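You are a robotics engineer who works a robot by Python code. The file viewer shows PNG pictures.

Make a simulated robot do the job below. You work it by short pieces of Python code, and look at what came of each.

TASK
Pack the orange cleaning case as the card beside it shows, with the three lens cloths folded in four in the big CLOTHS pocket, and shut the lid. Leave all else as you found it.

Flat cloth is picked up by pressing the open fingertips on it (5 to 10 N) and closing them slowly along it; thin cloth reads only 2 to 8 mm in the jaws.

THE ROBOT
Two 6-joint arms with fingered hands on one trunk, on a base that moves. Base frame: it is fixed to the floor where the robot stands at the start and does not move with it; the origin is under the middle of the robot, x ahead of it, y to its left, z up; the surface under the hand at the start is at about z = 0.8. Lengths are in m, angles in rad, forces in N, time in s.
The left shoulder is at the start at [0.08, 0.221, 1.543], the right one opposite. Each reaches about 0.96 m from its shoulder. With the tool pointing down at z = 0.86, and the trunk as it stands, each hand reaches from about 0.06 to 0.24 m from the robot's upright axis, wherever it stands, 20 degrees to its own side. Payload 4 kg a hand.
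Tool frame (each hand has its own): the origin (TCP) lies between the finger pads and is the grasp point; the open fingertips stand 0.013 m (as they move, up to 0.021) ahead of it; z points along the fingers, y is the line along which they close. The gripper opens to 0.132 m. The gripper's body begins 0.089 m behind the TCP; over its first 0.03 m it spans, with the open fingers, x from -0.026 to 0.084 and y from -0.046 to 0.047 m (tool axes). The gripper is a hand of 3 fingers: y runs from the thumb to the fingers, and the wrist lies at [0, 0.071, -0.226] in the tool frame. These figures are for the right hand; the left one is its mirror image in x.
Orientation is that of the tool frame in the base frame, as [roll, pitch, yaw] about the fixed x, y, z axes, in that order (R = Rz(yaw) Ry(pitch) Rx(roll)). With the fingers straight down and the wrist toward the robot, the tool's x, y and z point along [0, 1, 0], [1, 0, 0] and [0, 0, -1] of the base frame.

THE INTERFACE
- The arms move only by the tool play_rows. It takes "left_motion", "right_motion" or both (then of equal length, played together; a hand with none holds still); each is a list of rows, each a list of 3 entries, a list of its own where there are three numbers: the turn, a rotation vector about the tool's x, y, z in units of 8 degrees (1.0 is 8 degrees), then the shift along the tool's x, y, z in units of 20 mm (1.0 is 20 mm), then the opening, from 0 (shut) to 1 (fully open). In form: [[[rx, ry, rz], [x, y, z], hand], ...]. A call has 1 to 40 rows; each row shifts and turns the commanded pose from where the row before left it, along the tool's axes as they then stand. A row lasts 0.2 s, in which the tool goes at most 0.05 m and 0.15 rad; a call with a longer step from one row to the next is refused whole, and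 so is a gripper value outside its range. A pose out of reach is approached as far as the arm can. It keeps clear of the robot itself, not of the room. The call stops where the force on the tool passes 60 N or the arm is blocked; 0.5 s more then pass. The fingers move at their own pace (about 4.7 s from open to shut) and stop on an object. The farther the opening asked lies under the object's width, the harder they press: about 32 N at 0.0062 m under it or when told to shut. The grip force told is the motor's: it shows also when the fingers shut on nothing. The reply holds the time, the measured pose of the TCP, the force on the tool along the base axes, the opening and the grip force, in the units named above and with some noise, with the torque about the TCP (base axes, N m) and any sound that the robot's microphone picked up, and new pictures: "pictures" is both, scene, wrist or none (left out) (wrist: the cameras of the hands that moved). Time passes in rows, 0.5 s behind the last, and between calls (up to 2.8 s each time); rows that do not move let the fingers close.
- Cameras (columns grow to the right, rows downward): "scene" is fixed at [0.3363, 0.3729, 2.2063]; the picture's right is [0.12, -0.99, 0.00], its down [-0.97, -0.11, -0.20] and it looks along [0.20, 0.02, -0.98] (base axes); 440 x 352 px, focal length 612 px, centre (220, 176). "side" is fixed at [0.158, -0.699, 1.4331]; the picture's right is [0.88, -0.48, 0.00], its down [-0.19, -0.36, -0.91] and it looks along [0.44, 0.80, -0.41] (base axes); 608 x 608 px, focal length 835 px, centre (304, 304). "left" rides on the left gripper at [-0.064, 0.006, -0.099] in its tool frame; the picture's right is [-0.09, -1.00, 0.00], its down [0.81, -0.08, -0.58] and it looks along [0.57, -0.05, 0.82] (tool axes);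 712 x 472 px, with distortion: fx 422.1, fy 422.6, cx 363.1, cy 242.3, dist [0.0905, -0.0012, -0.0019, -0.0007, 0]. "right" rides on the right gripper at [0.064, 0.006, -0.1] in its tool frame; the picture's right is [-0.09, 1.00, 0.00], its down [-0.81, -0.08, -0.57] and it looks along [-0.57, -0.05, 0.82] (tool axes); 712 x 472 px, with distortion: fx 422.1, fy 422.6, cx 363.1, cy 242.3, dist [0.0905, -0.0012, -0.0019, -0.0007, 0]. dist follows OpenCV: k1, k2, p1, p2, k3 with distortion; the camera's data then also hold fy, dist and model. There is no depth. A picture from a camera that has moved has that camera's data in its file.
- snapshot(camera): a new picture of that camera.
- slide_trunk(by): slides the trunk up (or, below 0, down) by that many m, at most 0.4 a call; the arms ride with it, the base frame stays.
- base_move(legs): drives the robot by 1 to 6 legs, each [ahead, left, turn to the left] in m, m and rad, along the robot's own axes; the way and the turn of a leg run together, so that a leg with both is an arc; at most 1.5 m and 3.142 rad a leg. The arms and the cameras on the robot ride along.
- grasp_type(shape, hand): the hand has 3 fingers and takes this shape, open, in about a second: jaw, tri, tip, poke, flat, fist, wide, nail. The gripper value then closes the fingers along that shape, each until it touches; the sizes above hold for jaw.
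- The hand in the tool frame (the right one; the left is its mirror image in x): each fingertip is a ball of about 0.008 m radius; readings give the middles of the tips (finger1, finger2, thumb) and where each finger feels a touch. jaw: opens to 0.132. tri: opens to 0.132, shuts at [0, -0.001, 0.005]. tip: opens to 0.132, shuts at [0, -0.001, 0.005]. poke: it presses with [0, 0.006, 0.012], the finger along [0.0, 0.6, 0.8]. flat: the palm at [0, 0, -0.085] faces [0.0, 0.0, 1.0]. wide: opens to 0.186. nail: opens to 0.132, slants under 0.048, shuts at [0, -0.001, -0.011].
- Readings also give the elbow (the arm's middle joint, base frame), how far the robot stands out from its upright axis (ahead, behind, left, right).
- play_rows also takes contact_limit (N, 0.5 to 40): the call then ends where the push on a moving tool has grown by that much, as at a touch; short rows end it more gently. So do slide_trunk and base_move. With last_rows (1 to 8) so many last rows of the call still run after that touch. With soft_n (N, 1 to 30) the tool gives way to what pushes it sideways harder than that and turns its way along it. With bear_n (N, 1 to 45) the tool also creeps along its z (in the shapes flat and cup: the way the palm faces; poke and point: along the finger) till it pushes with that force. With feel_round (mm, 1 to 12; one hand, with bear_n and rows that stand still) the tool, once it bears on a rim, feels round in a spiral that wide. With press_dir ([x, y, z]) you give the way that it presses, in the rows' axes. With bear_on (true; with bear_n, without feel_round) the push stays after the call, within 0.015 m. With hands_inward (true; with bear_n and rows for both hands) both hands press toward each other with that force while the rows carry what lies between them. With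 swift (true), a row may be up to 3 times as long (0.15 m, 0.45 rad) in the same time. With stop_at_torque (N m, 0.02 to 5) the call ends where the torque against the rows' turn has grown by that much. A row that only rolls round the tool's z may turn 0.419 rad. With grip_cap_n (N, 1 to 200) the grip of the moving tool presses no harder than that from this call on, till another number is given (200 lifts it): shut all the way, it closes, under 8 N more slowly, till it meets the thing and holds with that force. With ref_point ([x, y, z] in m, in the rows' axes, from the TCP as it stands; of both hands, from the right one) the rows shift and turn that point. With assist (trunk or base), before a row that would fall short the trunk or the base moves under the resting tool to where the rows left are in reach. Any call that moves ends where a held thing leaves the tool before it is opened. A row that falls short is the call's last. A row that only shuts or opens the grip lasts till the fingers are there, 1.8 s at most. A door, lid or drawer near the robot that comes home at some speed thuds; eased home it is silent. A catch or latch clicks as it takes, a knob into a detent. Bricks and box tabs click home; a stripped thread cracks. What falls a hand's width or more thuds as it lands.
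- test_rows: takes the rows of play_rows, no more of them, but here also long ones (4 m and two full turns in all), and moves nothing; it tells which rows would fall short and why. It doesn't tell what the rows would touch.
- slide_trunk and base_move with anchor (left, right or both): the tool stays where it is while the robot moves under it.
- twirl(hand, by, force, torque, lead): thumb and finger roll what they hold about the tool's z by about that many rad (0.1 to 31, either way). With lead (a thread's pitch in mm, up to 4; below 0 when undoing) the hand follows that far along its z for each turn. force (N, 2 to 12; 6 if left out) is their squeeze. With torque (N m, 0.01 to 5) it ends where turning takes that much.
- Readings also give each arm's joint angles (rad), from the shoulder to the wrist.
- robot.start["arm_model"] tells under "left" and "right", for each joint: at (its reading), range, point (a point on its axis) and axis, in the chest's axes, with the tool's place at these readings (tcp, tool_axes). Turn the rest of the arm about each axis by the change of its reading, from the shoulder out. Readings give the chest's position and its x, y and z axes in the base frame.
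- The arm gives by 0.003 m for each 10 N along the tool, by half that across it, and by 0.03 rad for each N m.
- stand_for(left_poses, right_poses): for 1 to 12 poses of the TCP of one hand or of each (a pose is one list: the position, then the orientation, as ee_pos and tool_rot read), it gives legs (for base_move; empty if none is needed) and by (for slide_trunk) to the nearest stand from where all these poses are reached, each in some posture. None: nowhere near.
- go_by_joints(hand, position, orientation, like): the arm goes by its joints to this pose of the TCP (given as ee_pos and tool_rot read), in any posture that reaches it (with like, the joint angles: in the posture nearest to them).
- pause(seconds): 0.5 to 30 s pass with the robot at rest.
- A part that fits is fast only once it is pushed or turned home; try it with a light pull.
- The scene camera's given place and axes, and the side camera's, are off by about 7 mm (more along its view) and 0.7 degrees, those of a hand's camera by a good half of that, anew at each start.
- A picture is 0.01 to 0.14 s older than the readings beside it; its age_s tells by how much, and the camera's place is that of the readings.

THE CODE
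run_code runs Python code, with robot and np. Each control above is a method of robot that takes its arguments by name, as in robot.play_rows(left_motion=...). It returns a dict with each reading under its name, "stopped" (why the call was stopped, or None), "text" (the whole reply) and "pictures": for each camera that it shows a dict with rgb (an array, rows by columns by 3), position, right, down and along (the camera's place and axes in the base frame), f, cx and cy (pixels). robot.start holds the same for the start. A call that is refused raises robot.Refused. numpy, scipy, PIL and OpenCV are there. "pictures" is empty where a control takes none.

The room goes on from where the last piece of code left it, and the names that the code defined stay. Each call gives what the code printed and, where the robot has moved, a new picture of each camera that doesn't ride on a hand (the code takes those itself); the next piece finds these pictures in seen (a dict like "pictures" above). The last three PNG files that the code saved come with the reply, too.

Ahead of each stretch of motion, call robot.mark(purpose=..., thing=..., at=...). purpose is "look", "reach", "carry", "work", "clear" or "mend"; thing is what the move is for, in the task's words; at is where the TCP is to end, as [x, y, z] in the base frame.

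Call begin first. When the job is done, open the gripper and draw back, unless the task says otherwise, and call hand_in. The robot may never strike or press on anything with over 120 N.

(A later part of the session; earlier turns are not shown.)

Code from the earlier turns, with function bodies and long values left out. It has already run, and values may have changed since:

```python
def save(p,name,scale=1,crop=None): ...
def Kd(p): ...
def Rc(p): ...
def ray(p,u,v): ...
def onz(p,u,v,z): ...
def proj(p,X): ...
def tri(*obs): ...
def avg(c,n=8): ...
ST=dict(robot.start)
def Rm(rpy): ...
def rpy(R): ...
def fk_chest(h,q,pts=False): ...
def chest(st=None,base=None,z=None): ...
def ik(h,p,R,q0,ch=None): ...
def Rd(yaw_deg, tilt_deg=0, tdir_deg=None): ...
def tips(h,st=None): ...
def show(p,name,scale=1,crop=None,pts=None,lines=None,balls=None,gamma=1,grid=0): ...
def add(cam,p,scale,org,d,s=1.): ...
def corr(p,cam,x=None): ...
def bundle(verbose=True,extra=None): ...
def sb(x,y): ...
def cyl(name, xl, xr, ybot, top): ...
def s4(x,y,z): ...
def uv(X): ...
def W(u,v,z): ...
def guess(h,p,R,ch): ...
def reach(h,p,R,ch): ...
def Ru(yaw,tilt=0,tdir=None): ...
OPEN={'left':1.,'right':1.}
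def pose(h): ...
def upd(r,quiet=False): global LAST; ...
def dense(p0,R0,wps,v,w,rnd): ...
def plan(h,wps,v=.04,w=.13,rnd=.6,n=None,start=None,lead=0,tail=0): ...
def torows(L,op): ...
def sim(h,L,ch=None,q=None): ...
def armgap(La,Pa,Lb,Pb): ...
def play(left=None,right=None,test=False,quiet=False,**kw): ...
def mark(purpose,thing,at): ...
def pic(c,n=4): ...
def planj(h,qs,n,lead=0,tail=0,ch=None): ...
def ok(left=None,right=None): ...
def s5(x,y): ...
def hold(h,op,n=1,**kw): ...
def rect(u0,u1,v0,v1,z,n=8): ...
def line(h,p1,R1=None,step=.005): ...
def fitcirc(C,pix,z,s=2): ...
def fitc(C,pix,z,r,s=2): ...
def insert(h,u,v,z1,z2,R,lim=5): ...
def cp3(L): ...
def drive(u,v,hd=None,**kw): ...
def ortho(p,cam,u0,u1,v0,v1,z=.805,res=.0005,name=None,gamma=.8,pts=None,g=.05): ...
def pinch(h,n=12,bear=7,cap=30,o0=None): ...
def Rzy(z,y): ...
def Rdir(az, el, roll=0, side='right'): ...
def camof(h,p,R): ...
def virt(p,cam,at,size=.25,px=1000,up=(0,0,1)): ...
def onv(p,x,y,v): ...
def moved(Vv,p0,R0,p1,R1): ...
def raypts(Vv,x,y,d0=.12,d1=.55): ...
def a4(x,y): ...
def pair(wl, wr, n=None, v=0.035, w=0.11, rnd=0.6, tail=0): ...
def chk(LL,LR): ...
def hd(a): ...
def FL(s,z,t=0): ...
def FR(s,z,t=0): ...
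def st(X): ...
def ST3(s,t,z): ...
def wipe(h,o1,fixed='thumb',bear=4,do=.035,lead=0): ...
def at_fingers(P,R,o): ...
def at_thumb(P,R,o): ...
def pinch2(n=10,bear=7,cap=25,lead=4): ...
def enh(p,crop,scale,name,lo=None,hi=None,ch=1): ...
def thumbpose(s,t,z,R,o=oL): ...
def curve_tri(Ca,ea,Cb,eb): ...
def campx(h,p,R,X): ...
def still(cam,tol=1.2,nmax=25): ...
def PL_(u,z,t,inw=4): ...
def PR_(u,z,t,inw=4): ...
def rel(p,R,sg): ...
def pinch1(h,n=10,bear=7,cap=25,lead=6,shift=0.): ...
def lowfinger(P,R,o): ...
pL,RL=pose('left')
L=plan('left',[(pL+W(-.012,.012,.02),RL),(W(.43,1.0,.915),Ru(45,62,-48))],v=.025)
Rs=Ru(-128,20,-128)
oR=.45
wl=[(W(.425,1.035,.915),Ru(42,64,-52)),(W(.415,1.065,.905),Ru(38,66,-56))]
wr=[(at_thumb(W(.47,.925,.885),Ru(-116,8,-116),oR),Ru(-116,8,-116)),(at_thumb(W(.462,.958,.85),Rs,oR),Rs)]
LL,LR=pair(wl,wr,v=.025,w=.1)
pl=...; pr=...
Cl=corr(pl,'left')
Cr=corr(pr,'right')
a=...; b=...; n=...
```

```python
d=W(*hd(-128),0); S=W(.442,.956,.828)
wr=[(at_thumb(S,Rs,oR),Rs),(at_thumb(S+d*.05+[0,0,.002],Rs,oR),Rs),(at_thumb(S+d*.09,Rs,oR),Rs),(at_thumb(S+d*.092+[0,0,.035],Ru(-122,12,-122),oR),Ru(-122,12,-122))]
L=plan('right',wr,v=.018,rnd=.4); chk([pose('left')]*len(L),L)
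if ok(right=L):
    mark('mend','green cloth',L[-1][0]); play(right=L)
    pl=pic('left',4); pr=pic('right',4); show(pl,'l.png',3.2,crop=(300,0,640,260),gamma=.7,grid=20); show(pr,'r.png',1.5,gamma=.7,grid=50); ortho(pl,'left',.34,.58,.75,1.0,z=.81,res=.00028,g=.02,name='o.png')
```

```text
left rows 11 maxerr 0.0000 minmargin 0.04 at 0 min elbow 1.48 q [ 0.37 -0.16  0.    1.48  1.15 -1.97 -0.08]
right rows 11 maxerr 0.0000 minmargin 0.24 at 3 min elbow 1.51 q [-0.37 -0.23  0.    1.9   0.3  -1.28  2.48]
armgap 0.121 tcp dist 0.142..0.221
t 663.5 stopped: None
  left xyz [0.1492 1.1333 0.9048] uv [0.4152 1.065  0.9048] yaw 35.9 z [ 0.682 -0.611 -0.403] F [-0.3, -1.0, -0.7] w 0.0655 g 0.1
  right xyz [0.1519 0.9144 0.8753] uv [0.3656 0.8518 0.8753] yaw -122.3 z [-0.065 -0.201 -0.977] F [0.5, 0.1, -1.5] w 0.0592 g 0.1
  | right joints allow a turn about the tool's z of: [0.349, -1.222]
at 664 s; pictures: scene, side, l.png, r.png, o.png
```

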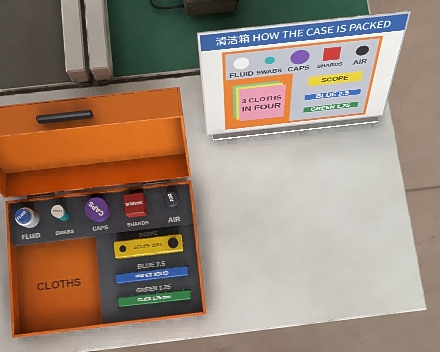

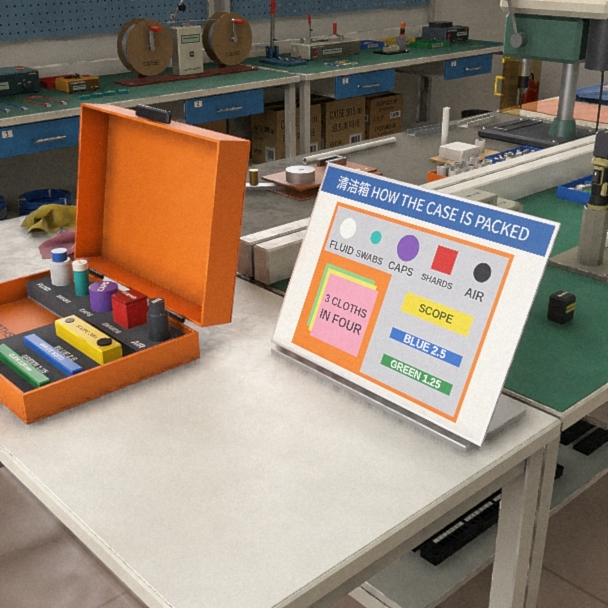

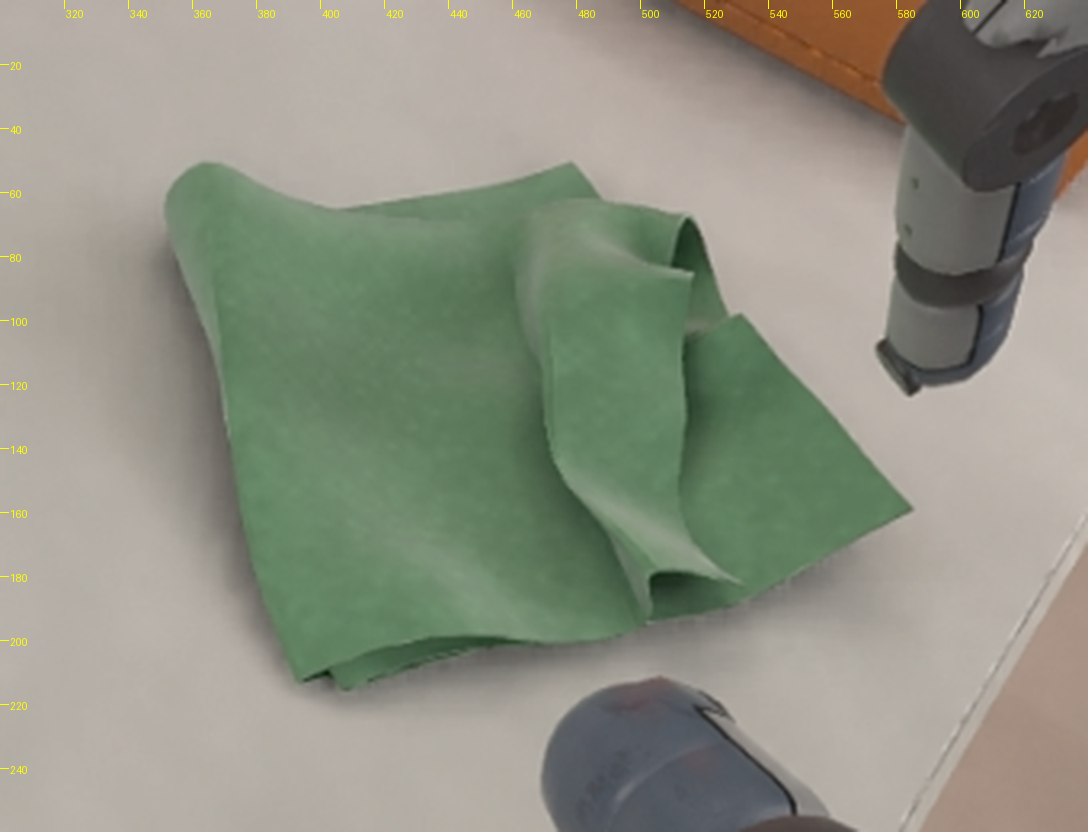

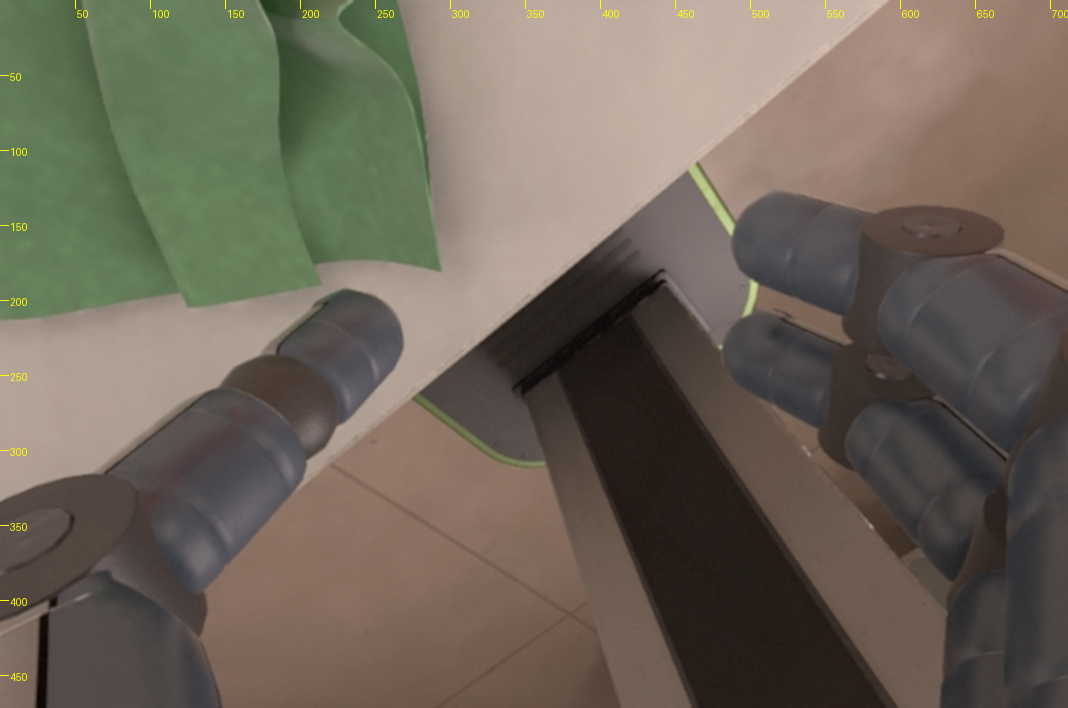

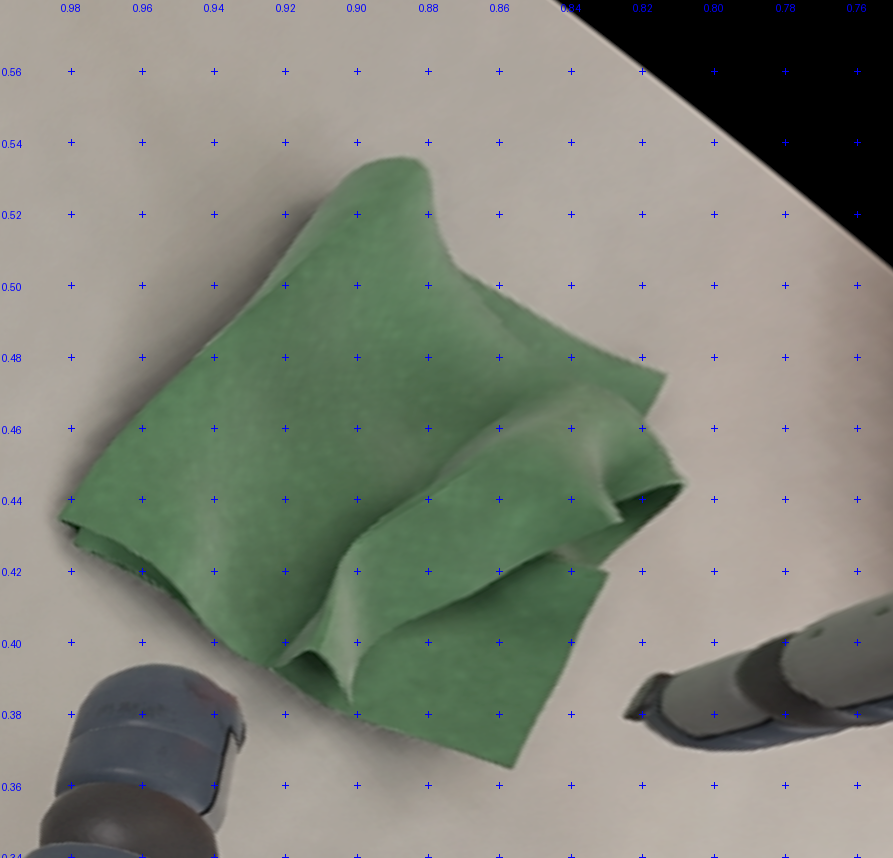

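```python
c,A=chest(); print(uv(c))
for dz in (0,.04,.07):
    chz=(c+[0,0,dz],A)
    print(dz,[round(float(reach('right',W(*P),R,chz)[1]),2) for P,R in [((.462,.912,.815),Ru(48)),((.462,.912,.87),Ru(48,10,10)),((.47,.89,.92),Ru(20,22,10)),((.48,.84,.93),Ru(-20,20,10)),((.48,.78,.92),Ru(-70,5,10)),((.48,.70,.90),Ru(-90,15,90)),((.48,.62,.87),Ru(-90,15,90)),((.48,.58,.84),Ru(-90,5,90)),((.48,.58,.818),Ru(-90)),((.462,.912,.815),Ru(-132))]])
show(pl,'l.png',6,crop=(335,35,470,225),gamma=.7,grid=20)
```

```text
[0.0026 0.9456 1.4883]
0 [-0.01, -0.1, -0.11, -0.05, 0.11, 0.12, 0.06, 0.16, 0.25, 0.47]
0.04 [0.15, 0.02, 0.01, 0.06, 0.2, 0.19, 0.15, 0.26, 0.36, 0.54]
0.07 [0.21, 0.12, 0.1, 0.14, 0.27, 0.25, 0.23, 0.36, 0.47, 0.61]
at 664 s; pictures: l.png
```

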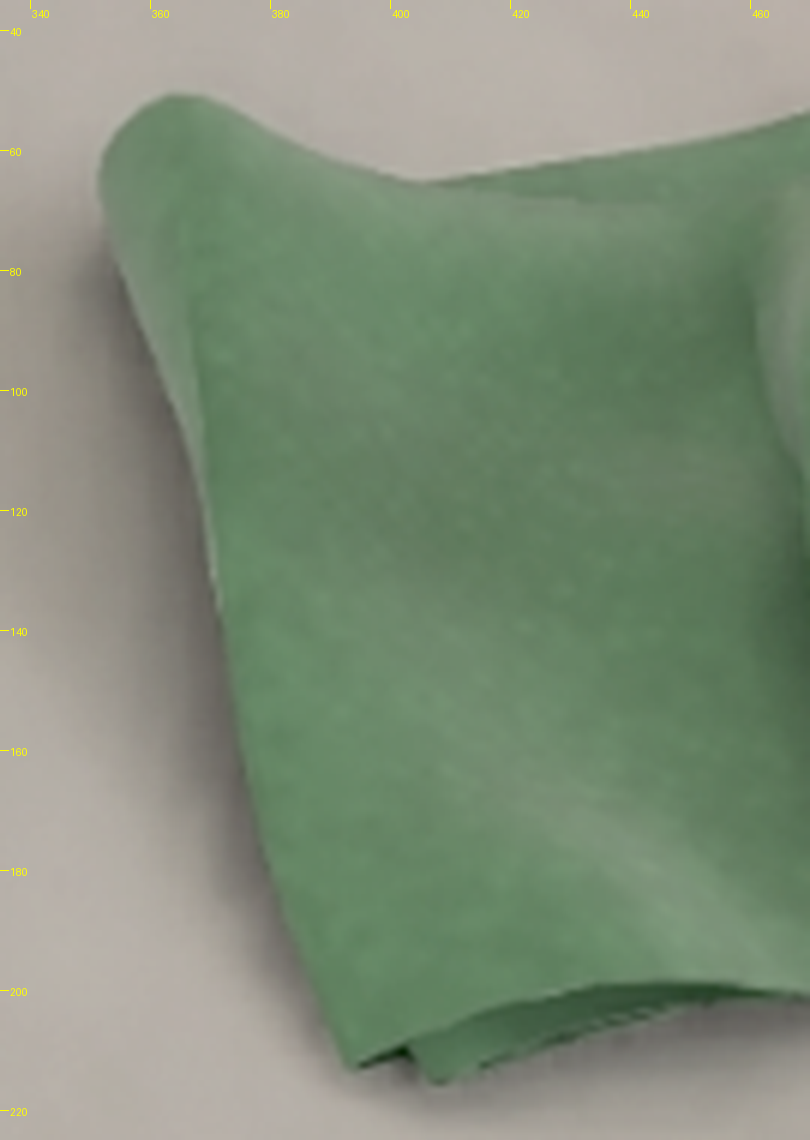

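```python
def pinbrush(T,yaw,o,dzf):
    span=.017+o*.132; t=np.degrees(np.arcsin(np.clip((dzf+.001)/span,-1,1))); R=Ru(yaw,t,yaw); return at_thumb(T,R,o),R
T=W(.472,.940,.8105); yaw=-130; o0=.14
p0,R0=pinbrush(T,yaw,o0,.010)
L=plan('right',[(p0+W(-.03,-.03,.05),Ru(yaw,12,yaw)),(p0+[0,0,.018],R0),(p0,R0)],v=.03,rnd=.4); n1=len(L)-1
op=np.r_[np.linspace(OPEN['right'],o0,n1-1)[1:],o0,o0]
ops=np.linspace(o0,.70,15); L2=[pinbrush(T,yaw,x,.010) for x in ops]
L=L+L2; op=np.r_[op,ops]; chk([pose('left')]*len(L),L)
if ok(right=(L,op)):
    mark('mend','green cloth',L[-1][0]); play(right=(L,op))
    pl=pic('left',4); pr=pic('right',4); show(pl,'l.png',3.2,crop=(300,0,640,260),gamma=.7,grid=20); show(pr,'r.png',1.5,gamma=.7,grid=50); print([uv(t).round(3) for t in tips('right')])
```

```text
left rows 22 maxerr 0.0000 minmargin 0.04 at 0 min elbow 1.48 q [ 0.37 -0.16  0.    1.48  1.15 -1.97 -0.08]
right rows 22 maxerr 0.0000 minmargin 0.28 at 6 min elbow 1.31 q [-0.39 -0.06  0.    1.56  0.31 -0.98  2.56]
armgap 0.132 tcp dist 0.161..0.221
t 668.5 stopped: None
  left xyz [0.1491 1.1334 0.9049] uv [0.4151 1.0651 0.9049] yaw 35.9 z [ 0.682 -0.611 -0.403] F [-0.3, -0.5, -0.4] w 0.0655 g 0.0
  right xyz [0.2101 0.9777 0.8209] uv [0.4372 0.8994 0.8209] yaw -129.8 z [-0.04  -0.086 -0.996] F [0.3, 0.6, 3.0] w 0.0939 g 0.0
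  | right joints allow a turn about the tool's z of: [0.175, -1.92]
[array([0.411, 0.85 , 0.822]), array([0.393, 0.865, 0.821]), array([0.473, 0.943, 0.811])]
at 669 s; pictures: scene, side, l.png, r.png
```

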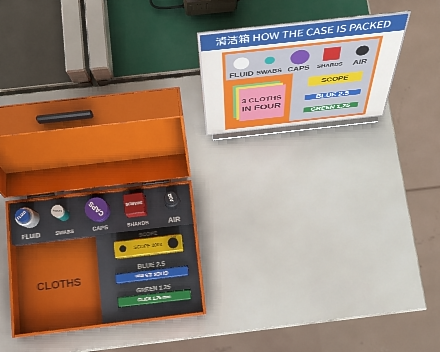

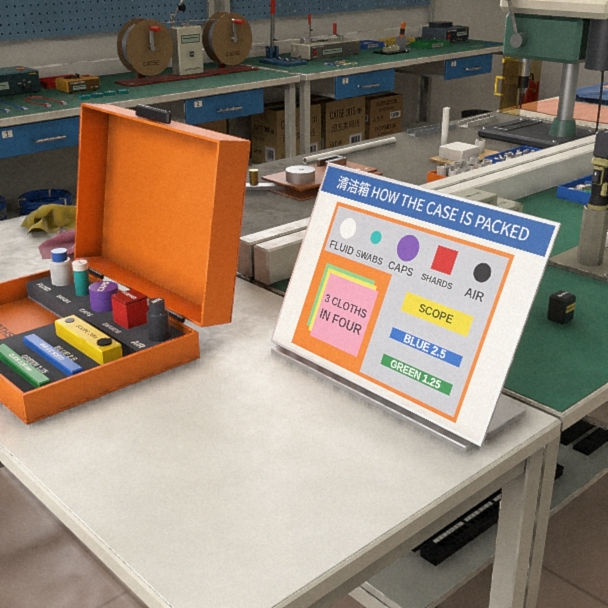

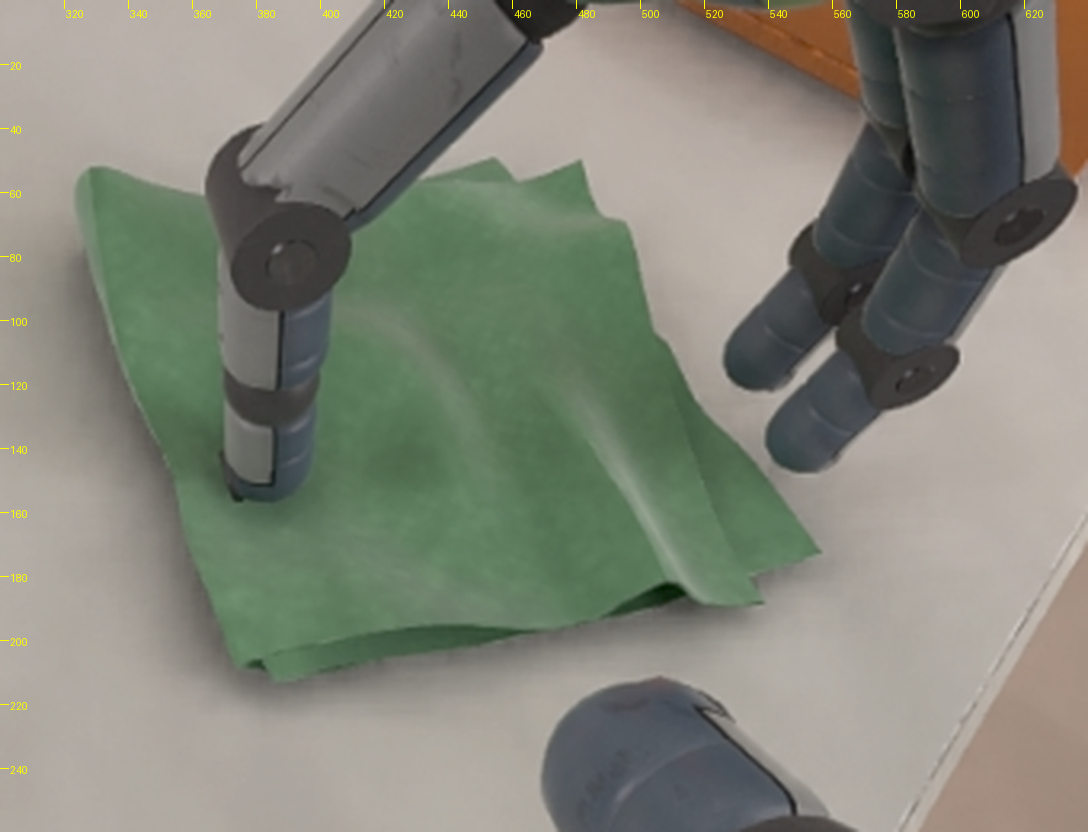

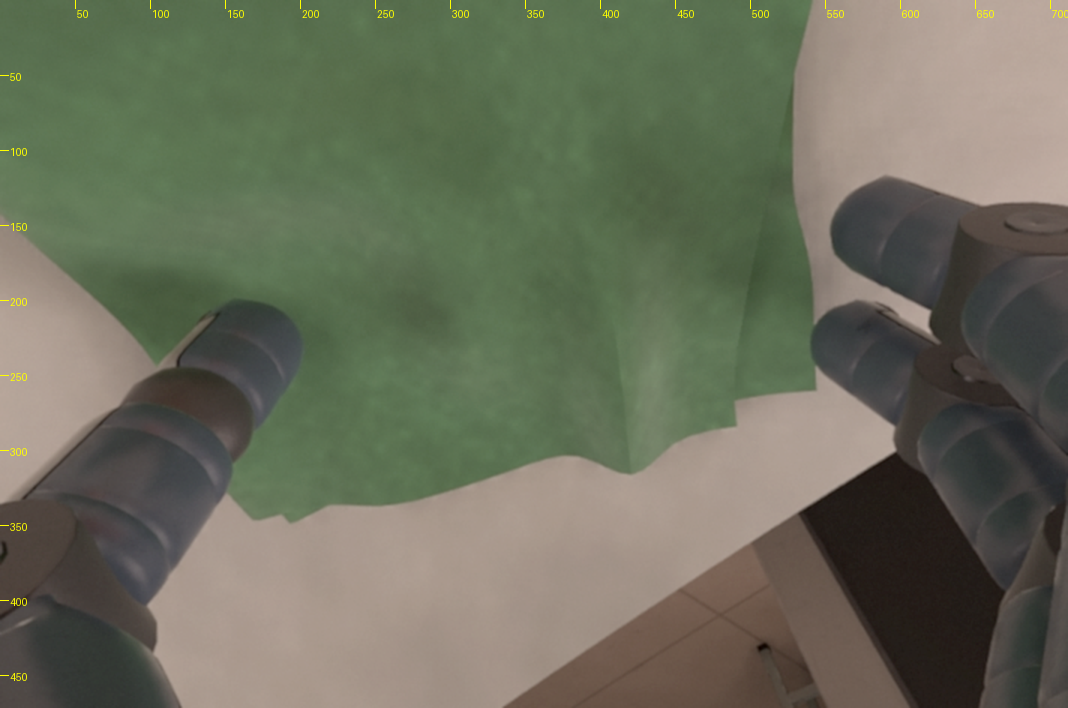

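```python
Cl=corr(pl,'left'); ortho(pl,'left',.34,.58,.77,1.02,z=.81,res=.00028,g=.02,name='o.png')
for px in [(374,208),(326,55),(455,50),(481,51),(556,172),(538,188),(353,150)]: print(px,uv(onz(Cl,*px,.81)).round(3))
```

```text
(374, 208) [0.445 0.989 0.81 ]
(326, 55) [0.55  0.908 0.81 ]
(455, 50) [0.489 0.828 0.81 ]
(481, 51) [0.474 0.813 0.81 ]
(556, 172) [0.375 0.882 0.81 ]
(538, 188) [0.378 0.903 0.81 ]
(353, 150) [0.481 0.963 0.81 ]
at 669 s; pictures: o.png
```

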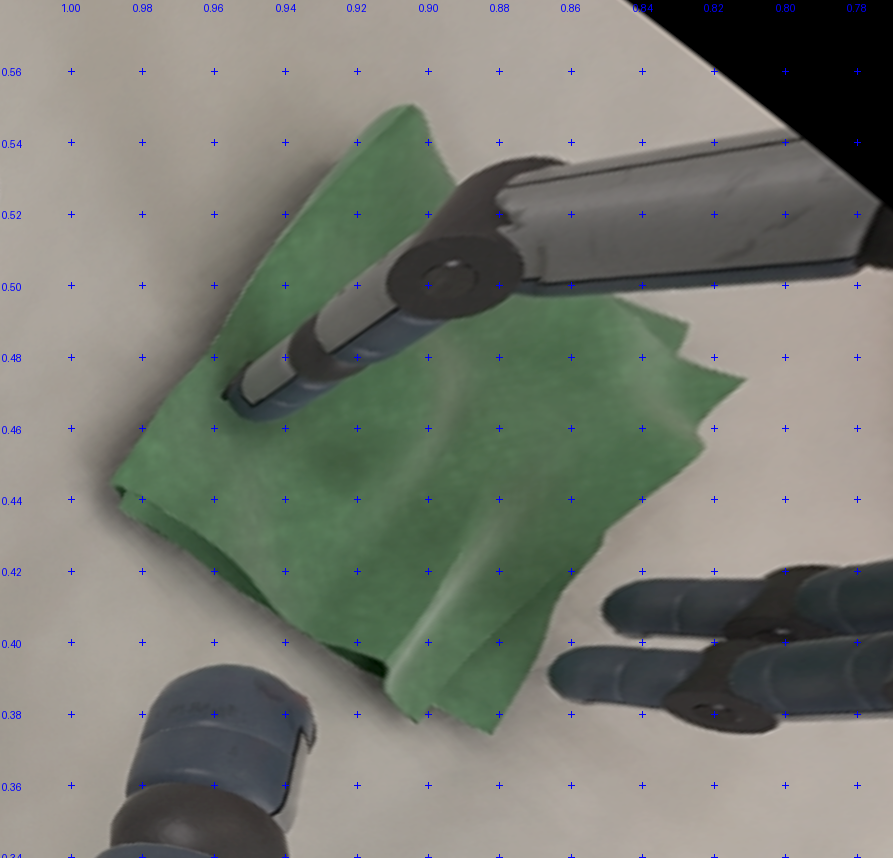

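```python
p,R=pose('right'); Rq=Ru(-127); Pp=W(.475,.919,.828)
L=plan('right',[(p+[0,0,.016],R,.012),(Pp+[0,0,.008],Rq,.006),(Pp,Rq,.006)],rnd=.4); n=len(L)-1
op=np.r_[OPEN['right'],np.linspace(OPEN['right'],.28,n-1)[1:],.28]; print(n); sim('right',L)
if ok(right=(L,op)):
    mark('reach','green cloth',Pp); play(right=(L,op)); r=pinch1('right',n=10,bear=7,cap=25,lead=6)
    pl=pic('left',3); pr=pic('right',3); show(pl,'l.png',3.2,crop=(280,0,620,260),gamma=.7,grid=20); show(pr,'r.png',1.5,gamma=.7,grid=50); print(ST['right_fingertips'])
```

```text
12
right rows 12 maxerr 0.0000 minmargin 0.43 at 2 min elbow 1.50 q [-0.37  0.01  0.    1.5   0.43 -0.93  2.43]
t 671.4 stopped: None
  left xyz [0.1491 1.1334 0.9049] uv [0.4151 1.0651 0.9049] yaw 35.9 z [ 0.682 -0.611 -0.403] F [-0.5, -0.5, -0.6] w 0.0655 g 0.0
  right xyz [0.2416 1.0045 0.827 ] uv [0.4742 0.9179 0.827 ] yaw -127.0 z [-0.006 -0.001 -1.   ] F [0.7, -0.6, -0.7] w 0.0361 g 0.0
  | right joints allow a turn about the tool's z of: [0.349, -2.094]
t 676.8 stopped: None
  left xyz [0.149  1.1334 0.905 ] uv [0.4151 1.0651 0.905 ] yaw 35.9 z [ 0.682 -0.611 -0.403] F [-0.5, -0.3, -0.6] w 0.0655 g 0.1
  right xyz [0.2424 1.0049 0.8151] uv [0.4751 0.9181 0.8151] yaw -127.0 z [-0.004 -0.002 -1.   ] F [-1.0, -0.9, 7.2] w 0.0154 g 25.4
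  | left_mean force: [-0.55, -0.44, -0.57]
  | right_mean force: [0.07, -0.6, 5.56]
  | right joints allow a turn about the tool's z of: [0.349, -2.443]
[[0.0119, 0.0108, 0.0031], [-0.0119, 0.0105, 0.0028], [0.0002, -0.0081, -0.0004]]
at 677 s; pictures: scene, side, l.png, r.png
```

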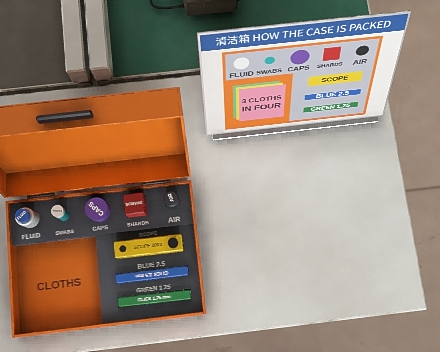

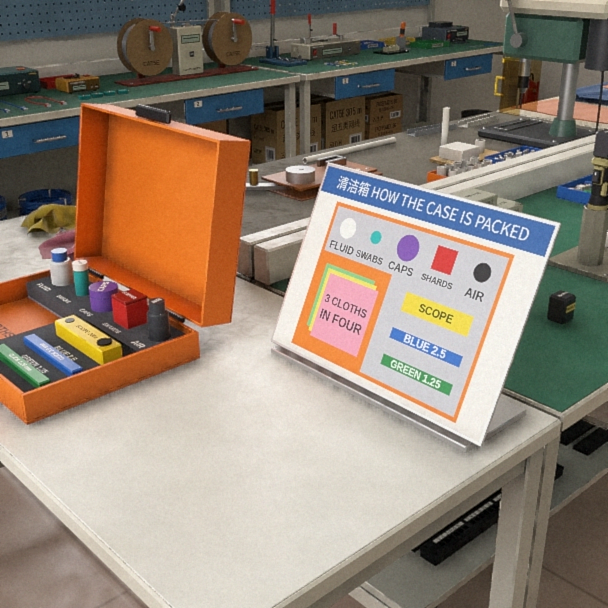

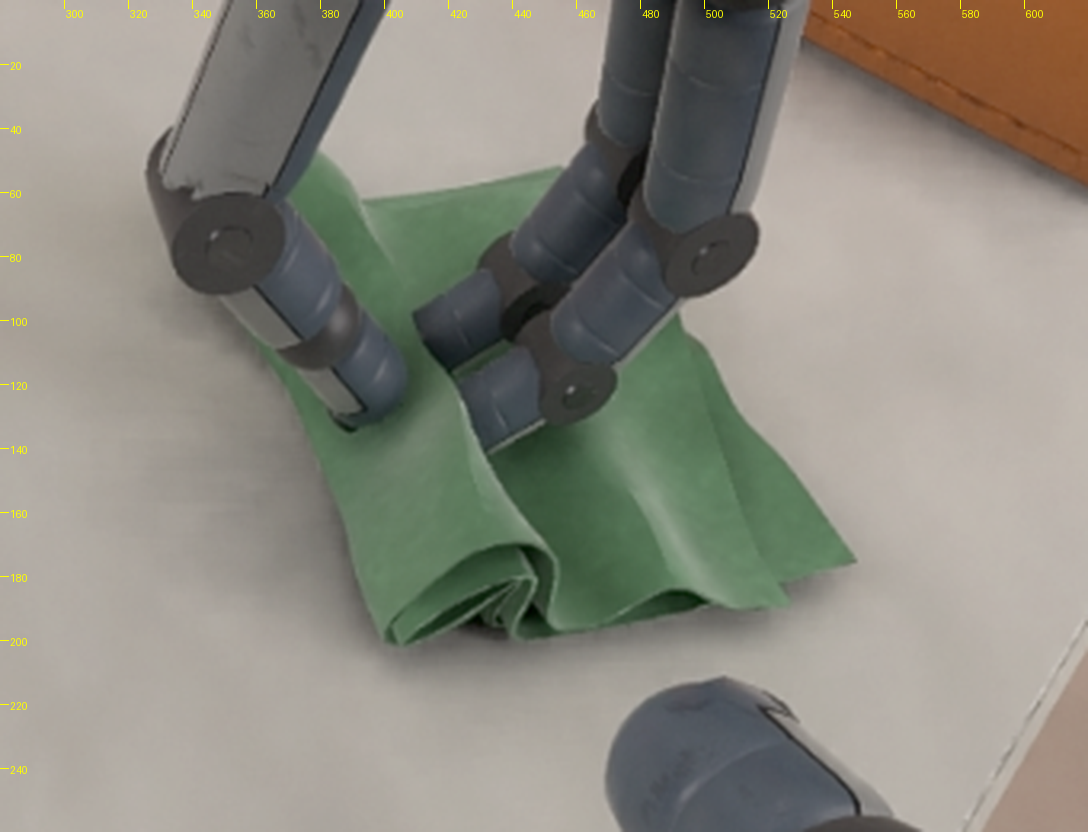

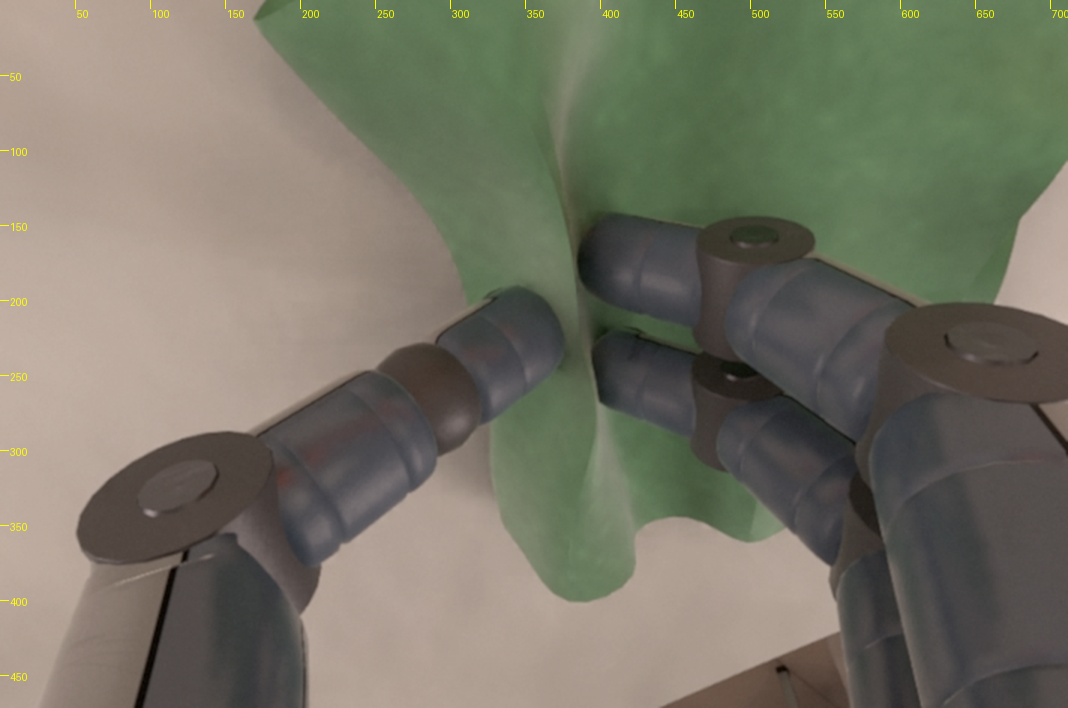

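```python
wr=[(W(.485,.93,.85),Ru(-127,8,-127)),(W(.495,.91,.925),Ru(-115,12,-115)),(W(.485,.80,.955),Ru(-95,15,-90)),(W(.48,.60,.955),Ru(-90,18,-90))]
L=plan('right',wr,v=.03); sim('right',L)
if ok(right=L):
    mark('carry','green cloth',L[-1][0]); play(right=L)
    still('right',nmax=15); pr=pic('right',3); ps=pic('side',5); pc=pic('scene',5); show(pr,'r.png',1.5,gamma=.7,grid=50); show(ps,'s.png',5,crop=(0,190,200,400),gamma=.7,grid=20); show(pc,'c.png',5,crop=(0,170,180,352),gamma=.7,grid=20)
```

```text
right rows 17 maxerr 0.0000 minmargin 0.03 at 17 min elbow 1.45 q [ 0.3   0.12  0.    1.77  0.4  -1.97  1.42]
t 680.6 stopped: None
  left xyz [0.1492 1.1329 0.905 ] uv [0.4151 1.0646 0.905 ] yaw 35.9 z [ 0.682 -0.611 -0.403] F [-0.6, -0.4, -0.6] w 0.0655 g 0.0
  right xyz [0.3223 0.6968 0.9527] uv [0.4792 0.5998 0.9527] yaw -90.1 z [ 0.076 -0.3   -0.951] F [0.1, 0.2, -1.4] w 0.0142 g 25.3
  | right joints allow a turn about the tool's z of: [1.571, 0.0]
right still after 3 7.1
at 682 s; pictures: scene, side, r.png, s.png, c.png
```

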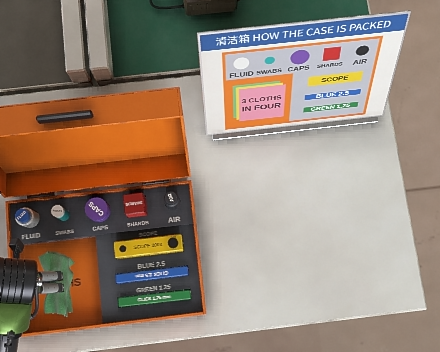

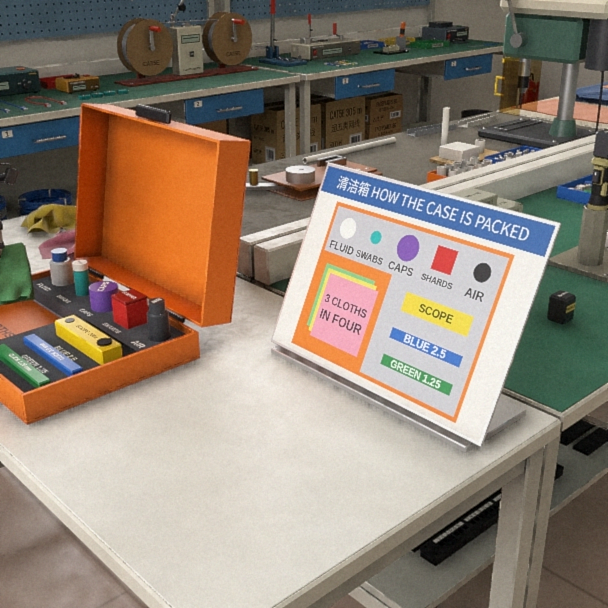

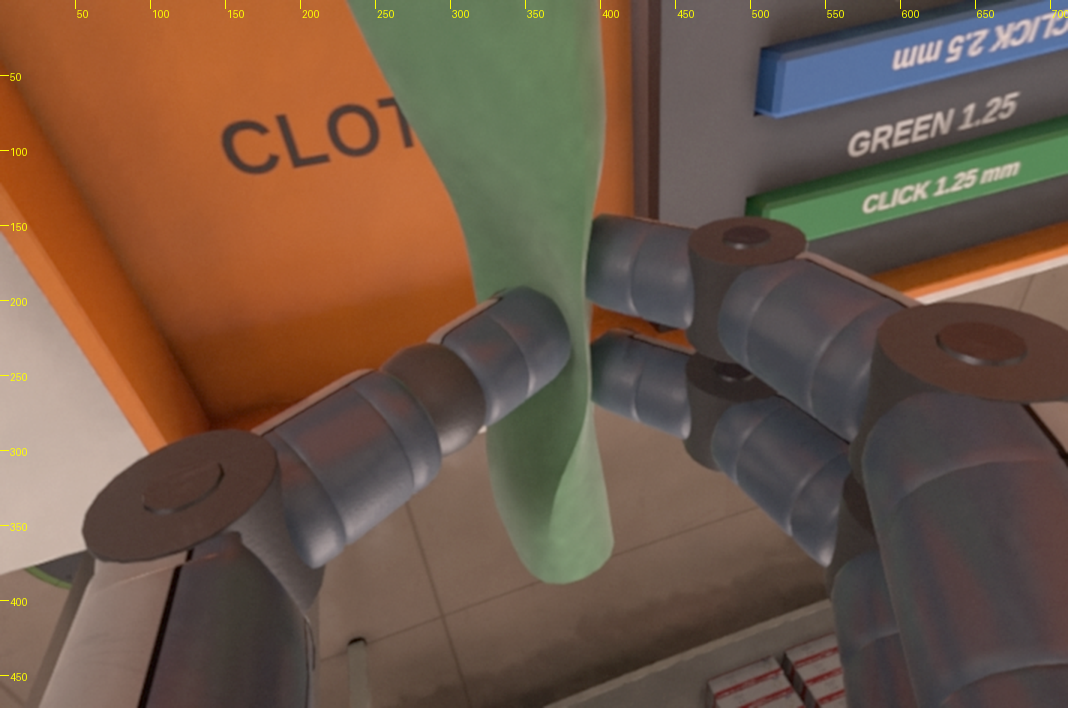

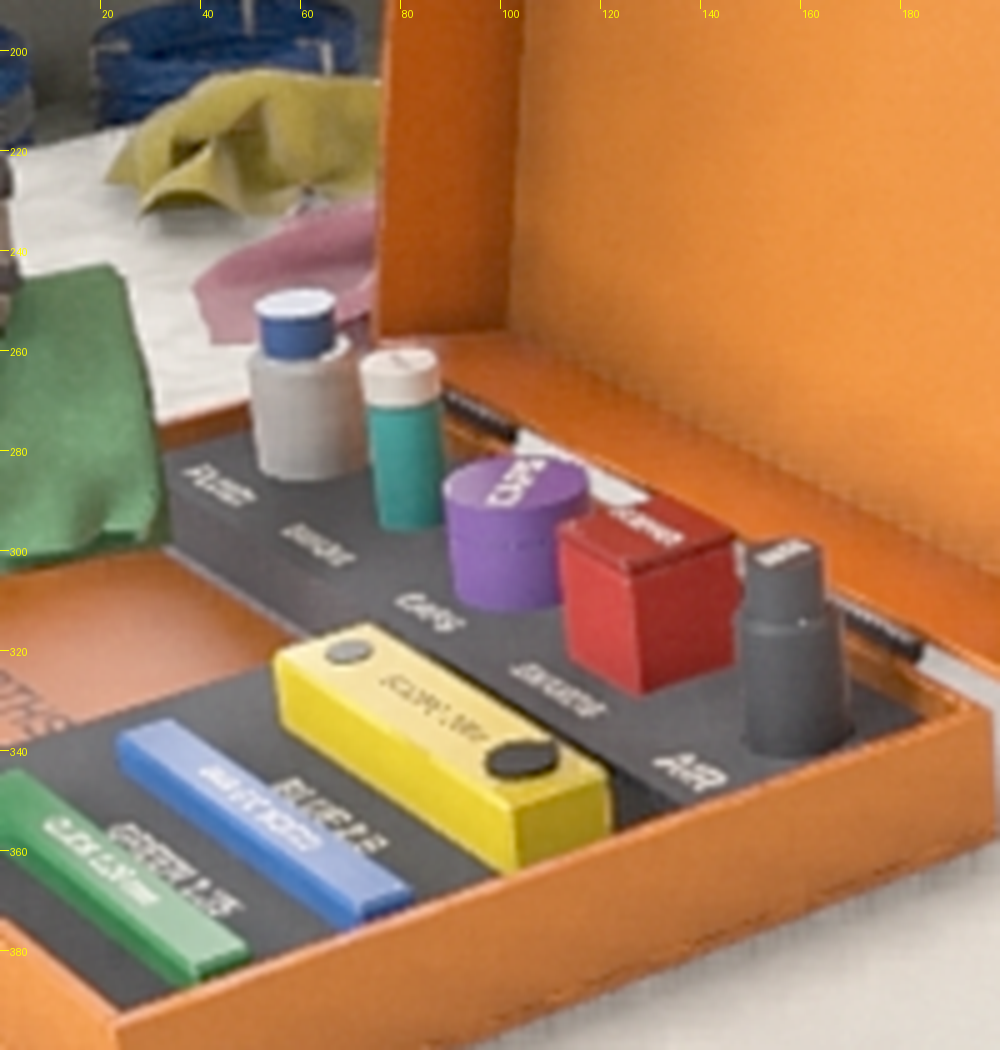

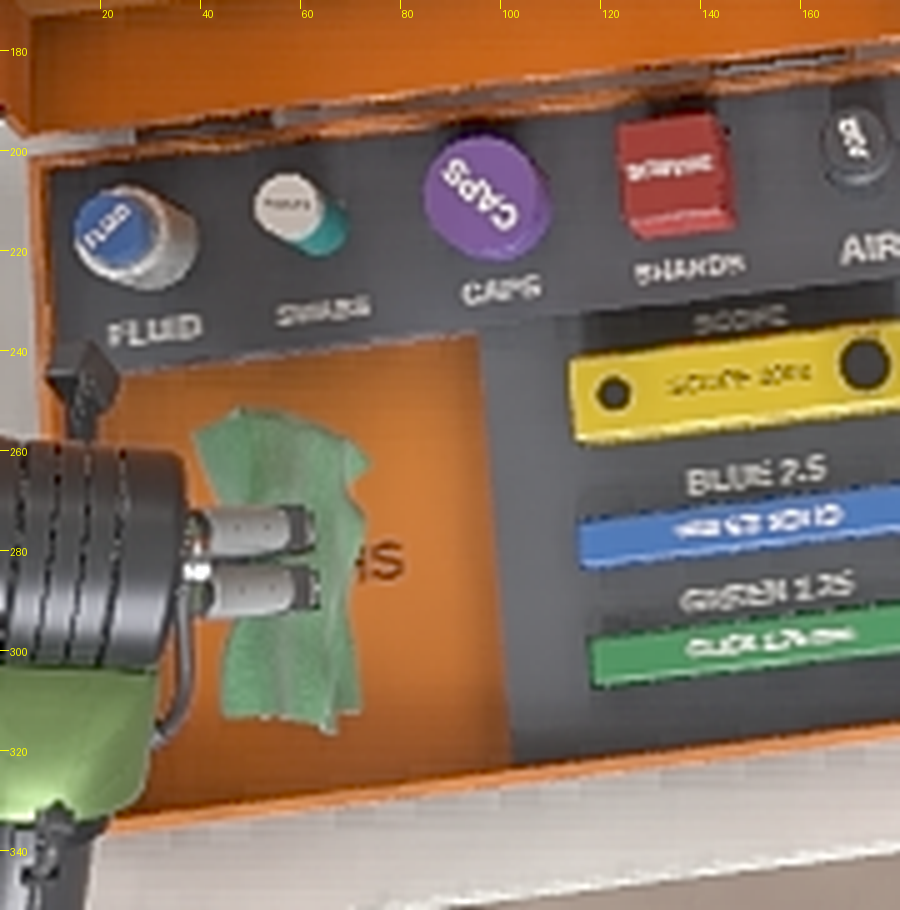

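```python
Cs=corr(ps,'side'); Cc=corr(pc,'scene'); p,R=pose('right')
X,e=tri((Cs,33,298),(Cc,73,262)); print('far bottom',uv(X).round(3),e); X,e=tri((Cs,22,243),(Cc,48,252)); print('far top',uv(X).round(3),e)
print(uv(onz(Cc,71,312,.87)).round(3),uv(onz(Cc,45,313,.94)).round(3))
wr=[(W(.482,.548,.925),Ru(-90,22,-90)),(W(.482,.565,.90),Ru(-90,25,-90)),(W(.482,.61,.865),Ru(-90,25,-90)),(W(.482,.633,.835),Ru(-90,8,-90)),(W(.482,.633,.826),Ru(-90))]
L=plan('right',wr,v=.02,rnd=.4); sim('right',L)
if ok(right=L):
    mark('carry','green cloth',L[-1][0]); play(right=L)
    pr=pic('right',3); ps=pic('side',5); pc=pic('scene',5); show(pr,'r.png',1.5,gamma=.7,grid=50); show(ps,'s.png',5,crop=(0,230,160,400),gamma=.7,grid=20); show(pc,'c.png',5,crop=(0,200,160,352),gamma=.7,grid=20)
```

```text
far bottom [0.526 0.566 0.87 ] [0.003, 0.003]
far top [0.54  0.599 0.958] [0.0018, 0.0018]
[0.418 0.579 0.87 ] [0.422 0.616 0.94 ]
right rows 13 maxerr 0.0000 minmargin 0.04 at 0 min elbow 1.31 q [ 0.39  0.16  0.    1.31  0.65 -1.73  1.21]
t 688.4 stopped: None
  left xyz [0.149 1.133 0.905] uv [0.415  1.0648 0.905 ] yaw 35.9 z [ 0.682 -0.611 -0.403] F [-0.4, -0.3, -0.4] w 0.0655 g 0.0
  right xyz [0.317  0.7295 0.8269] uv [0.4819 0.6328 0.8269] yaw -89.8 z [-0.     0.002 -1.   ] F [-0.3, -0.7, 2.4] w 0.0136 g 24.7
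  | right joints allow a turn about the tool's z of: [1.571, -0.524]
at 688 s; pictures: scene, side, r.png, s.png, c.png
```

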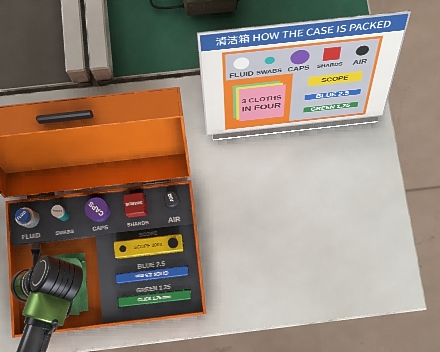

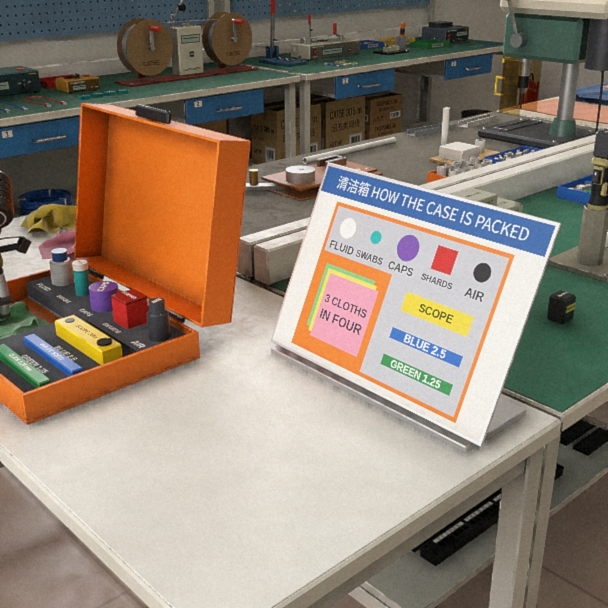

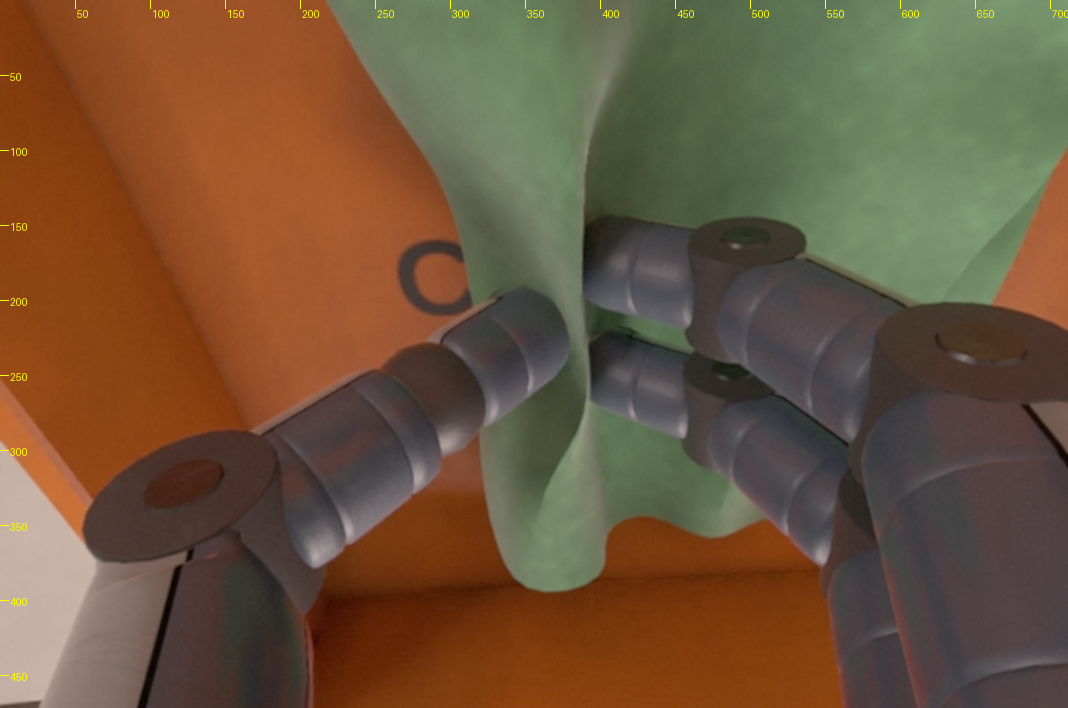

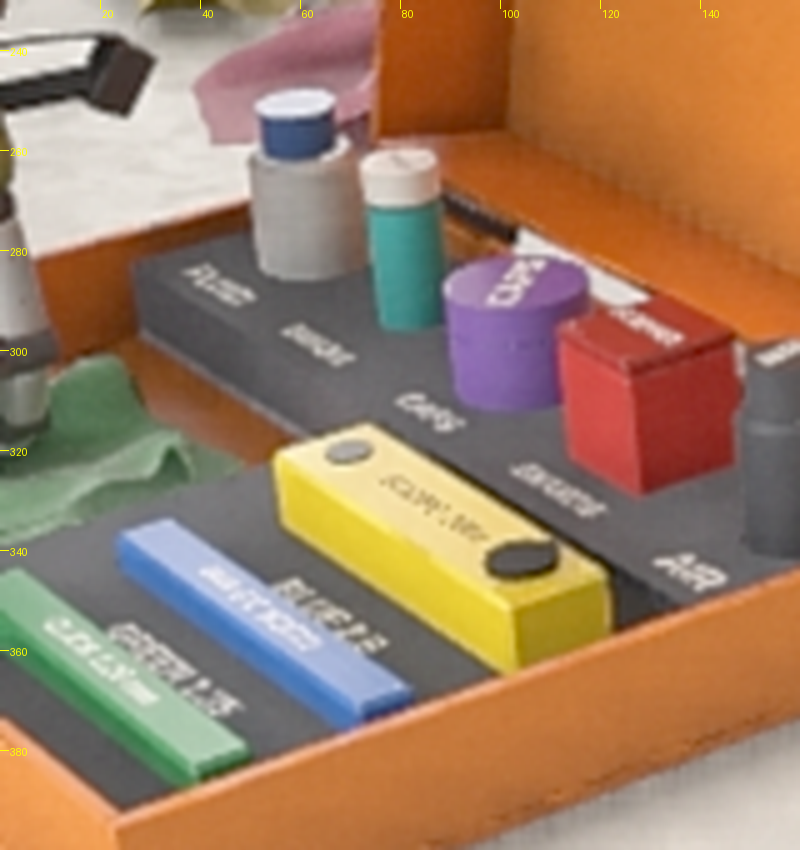

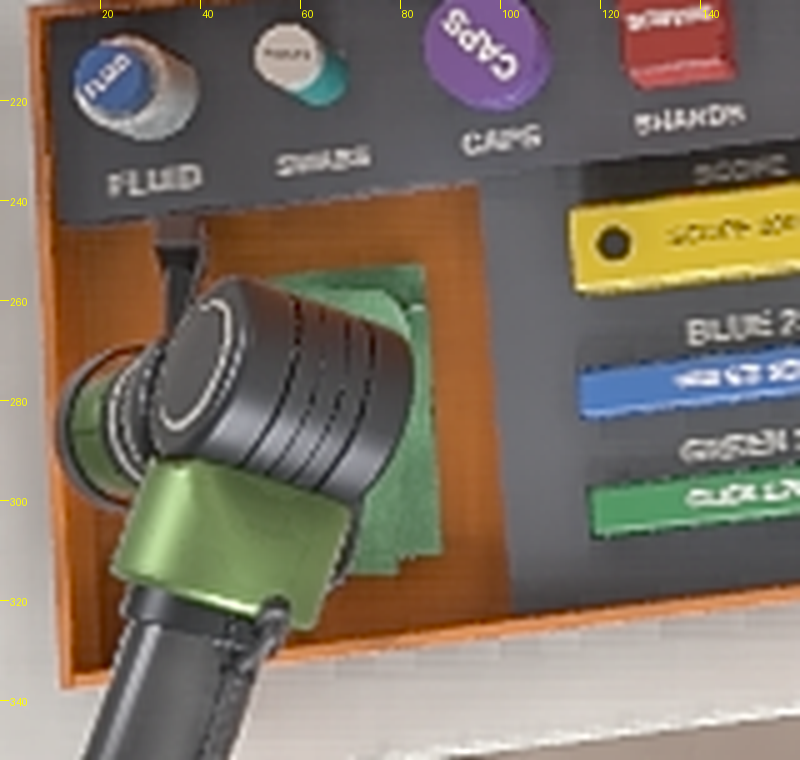

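```python
p,R=pose('right'); ops=np.r_[0,np.linspace(.08,.27,8)]
L=[(p,R)]+[(p+W(0,.005*i/8,0),R) for i in range(len(ops))]
mark('clear','green cloth',p); r=play(right=(L,ops),bear_n=3)
pr=pic('right',3); show(pr,'r.png',1.5,gamma=.7,grid=50); print([uv(t).round(3) for t in tips('right')])
```

```text
t 691.3 stopped: None
  left xyz [0.1492 1.133  0.9049] uv [0.4152 1.0647 0.9049] yaw 35.9 z [ 0.682 -0.611 -0.403] F [-0.7, -0.2, -0.2] w 0.0655 g 0.0
  right xyz [0.3156 0.7338 0.8242] uv [0.4815 0.6373 0.8242] yaw -89.8 z [-0.001  0.003 -1.   ] F [-0.6, -0.8, 1.8] w 0.0366 g 17.1
  | right joints allow a turn about the tool's z of: [1.571, -0.698]
[array([0.494, 0.613, 0.819]), array([0.469, 0.612, 0.82 ]), array([0.481, 0.661, 0.821])]
at 692 s; pictures: scene, side, r.png
```

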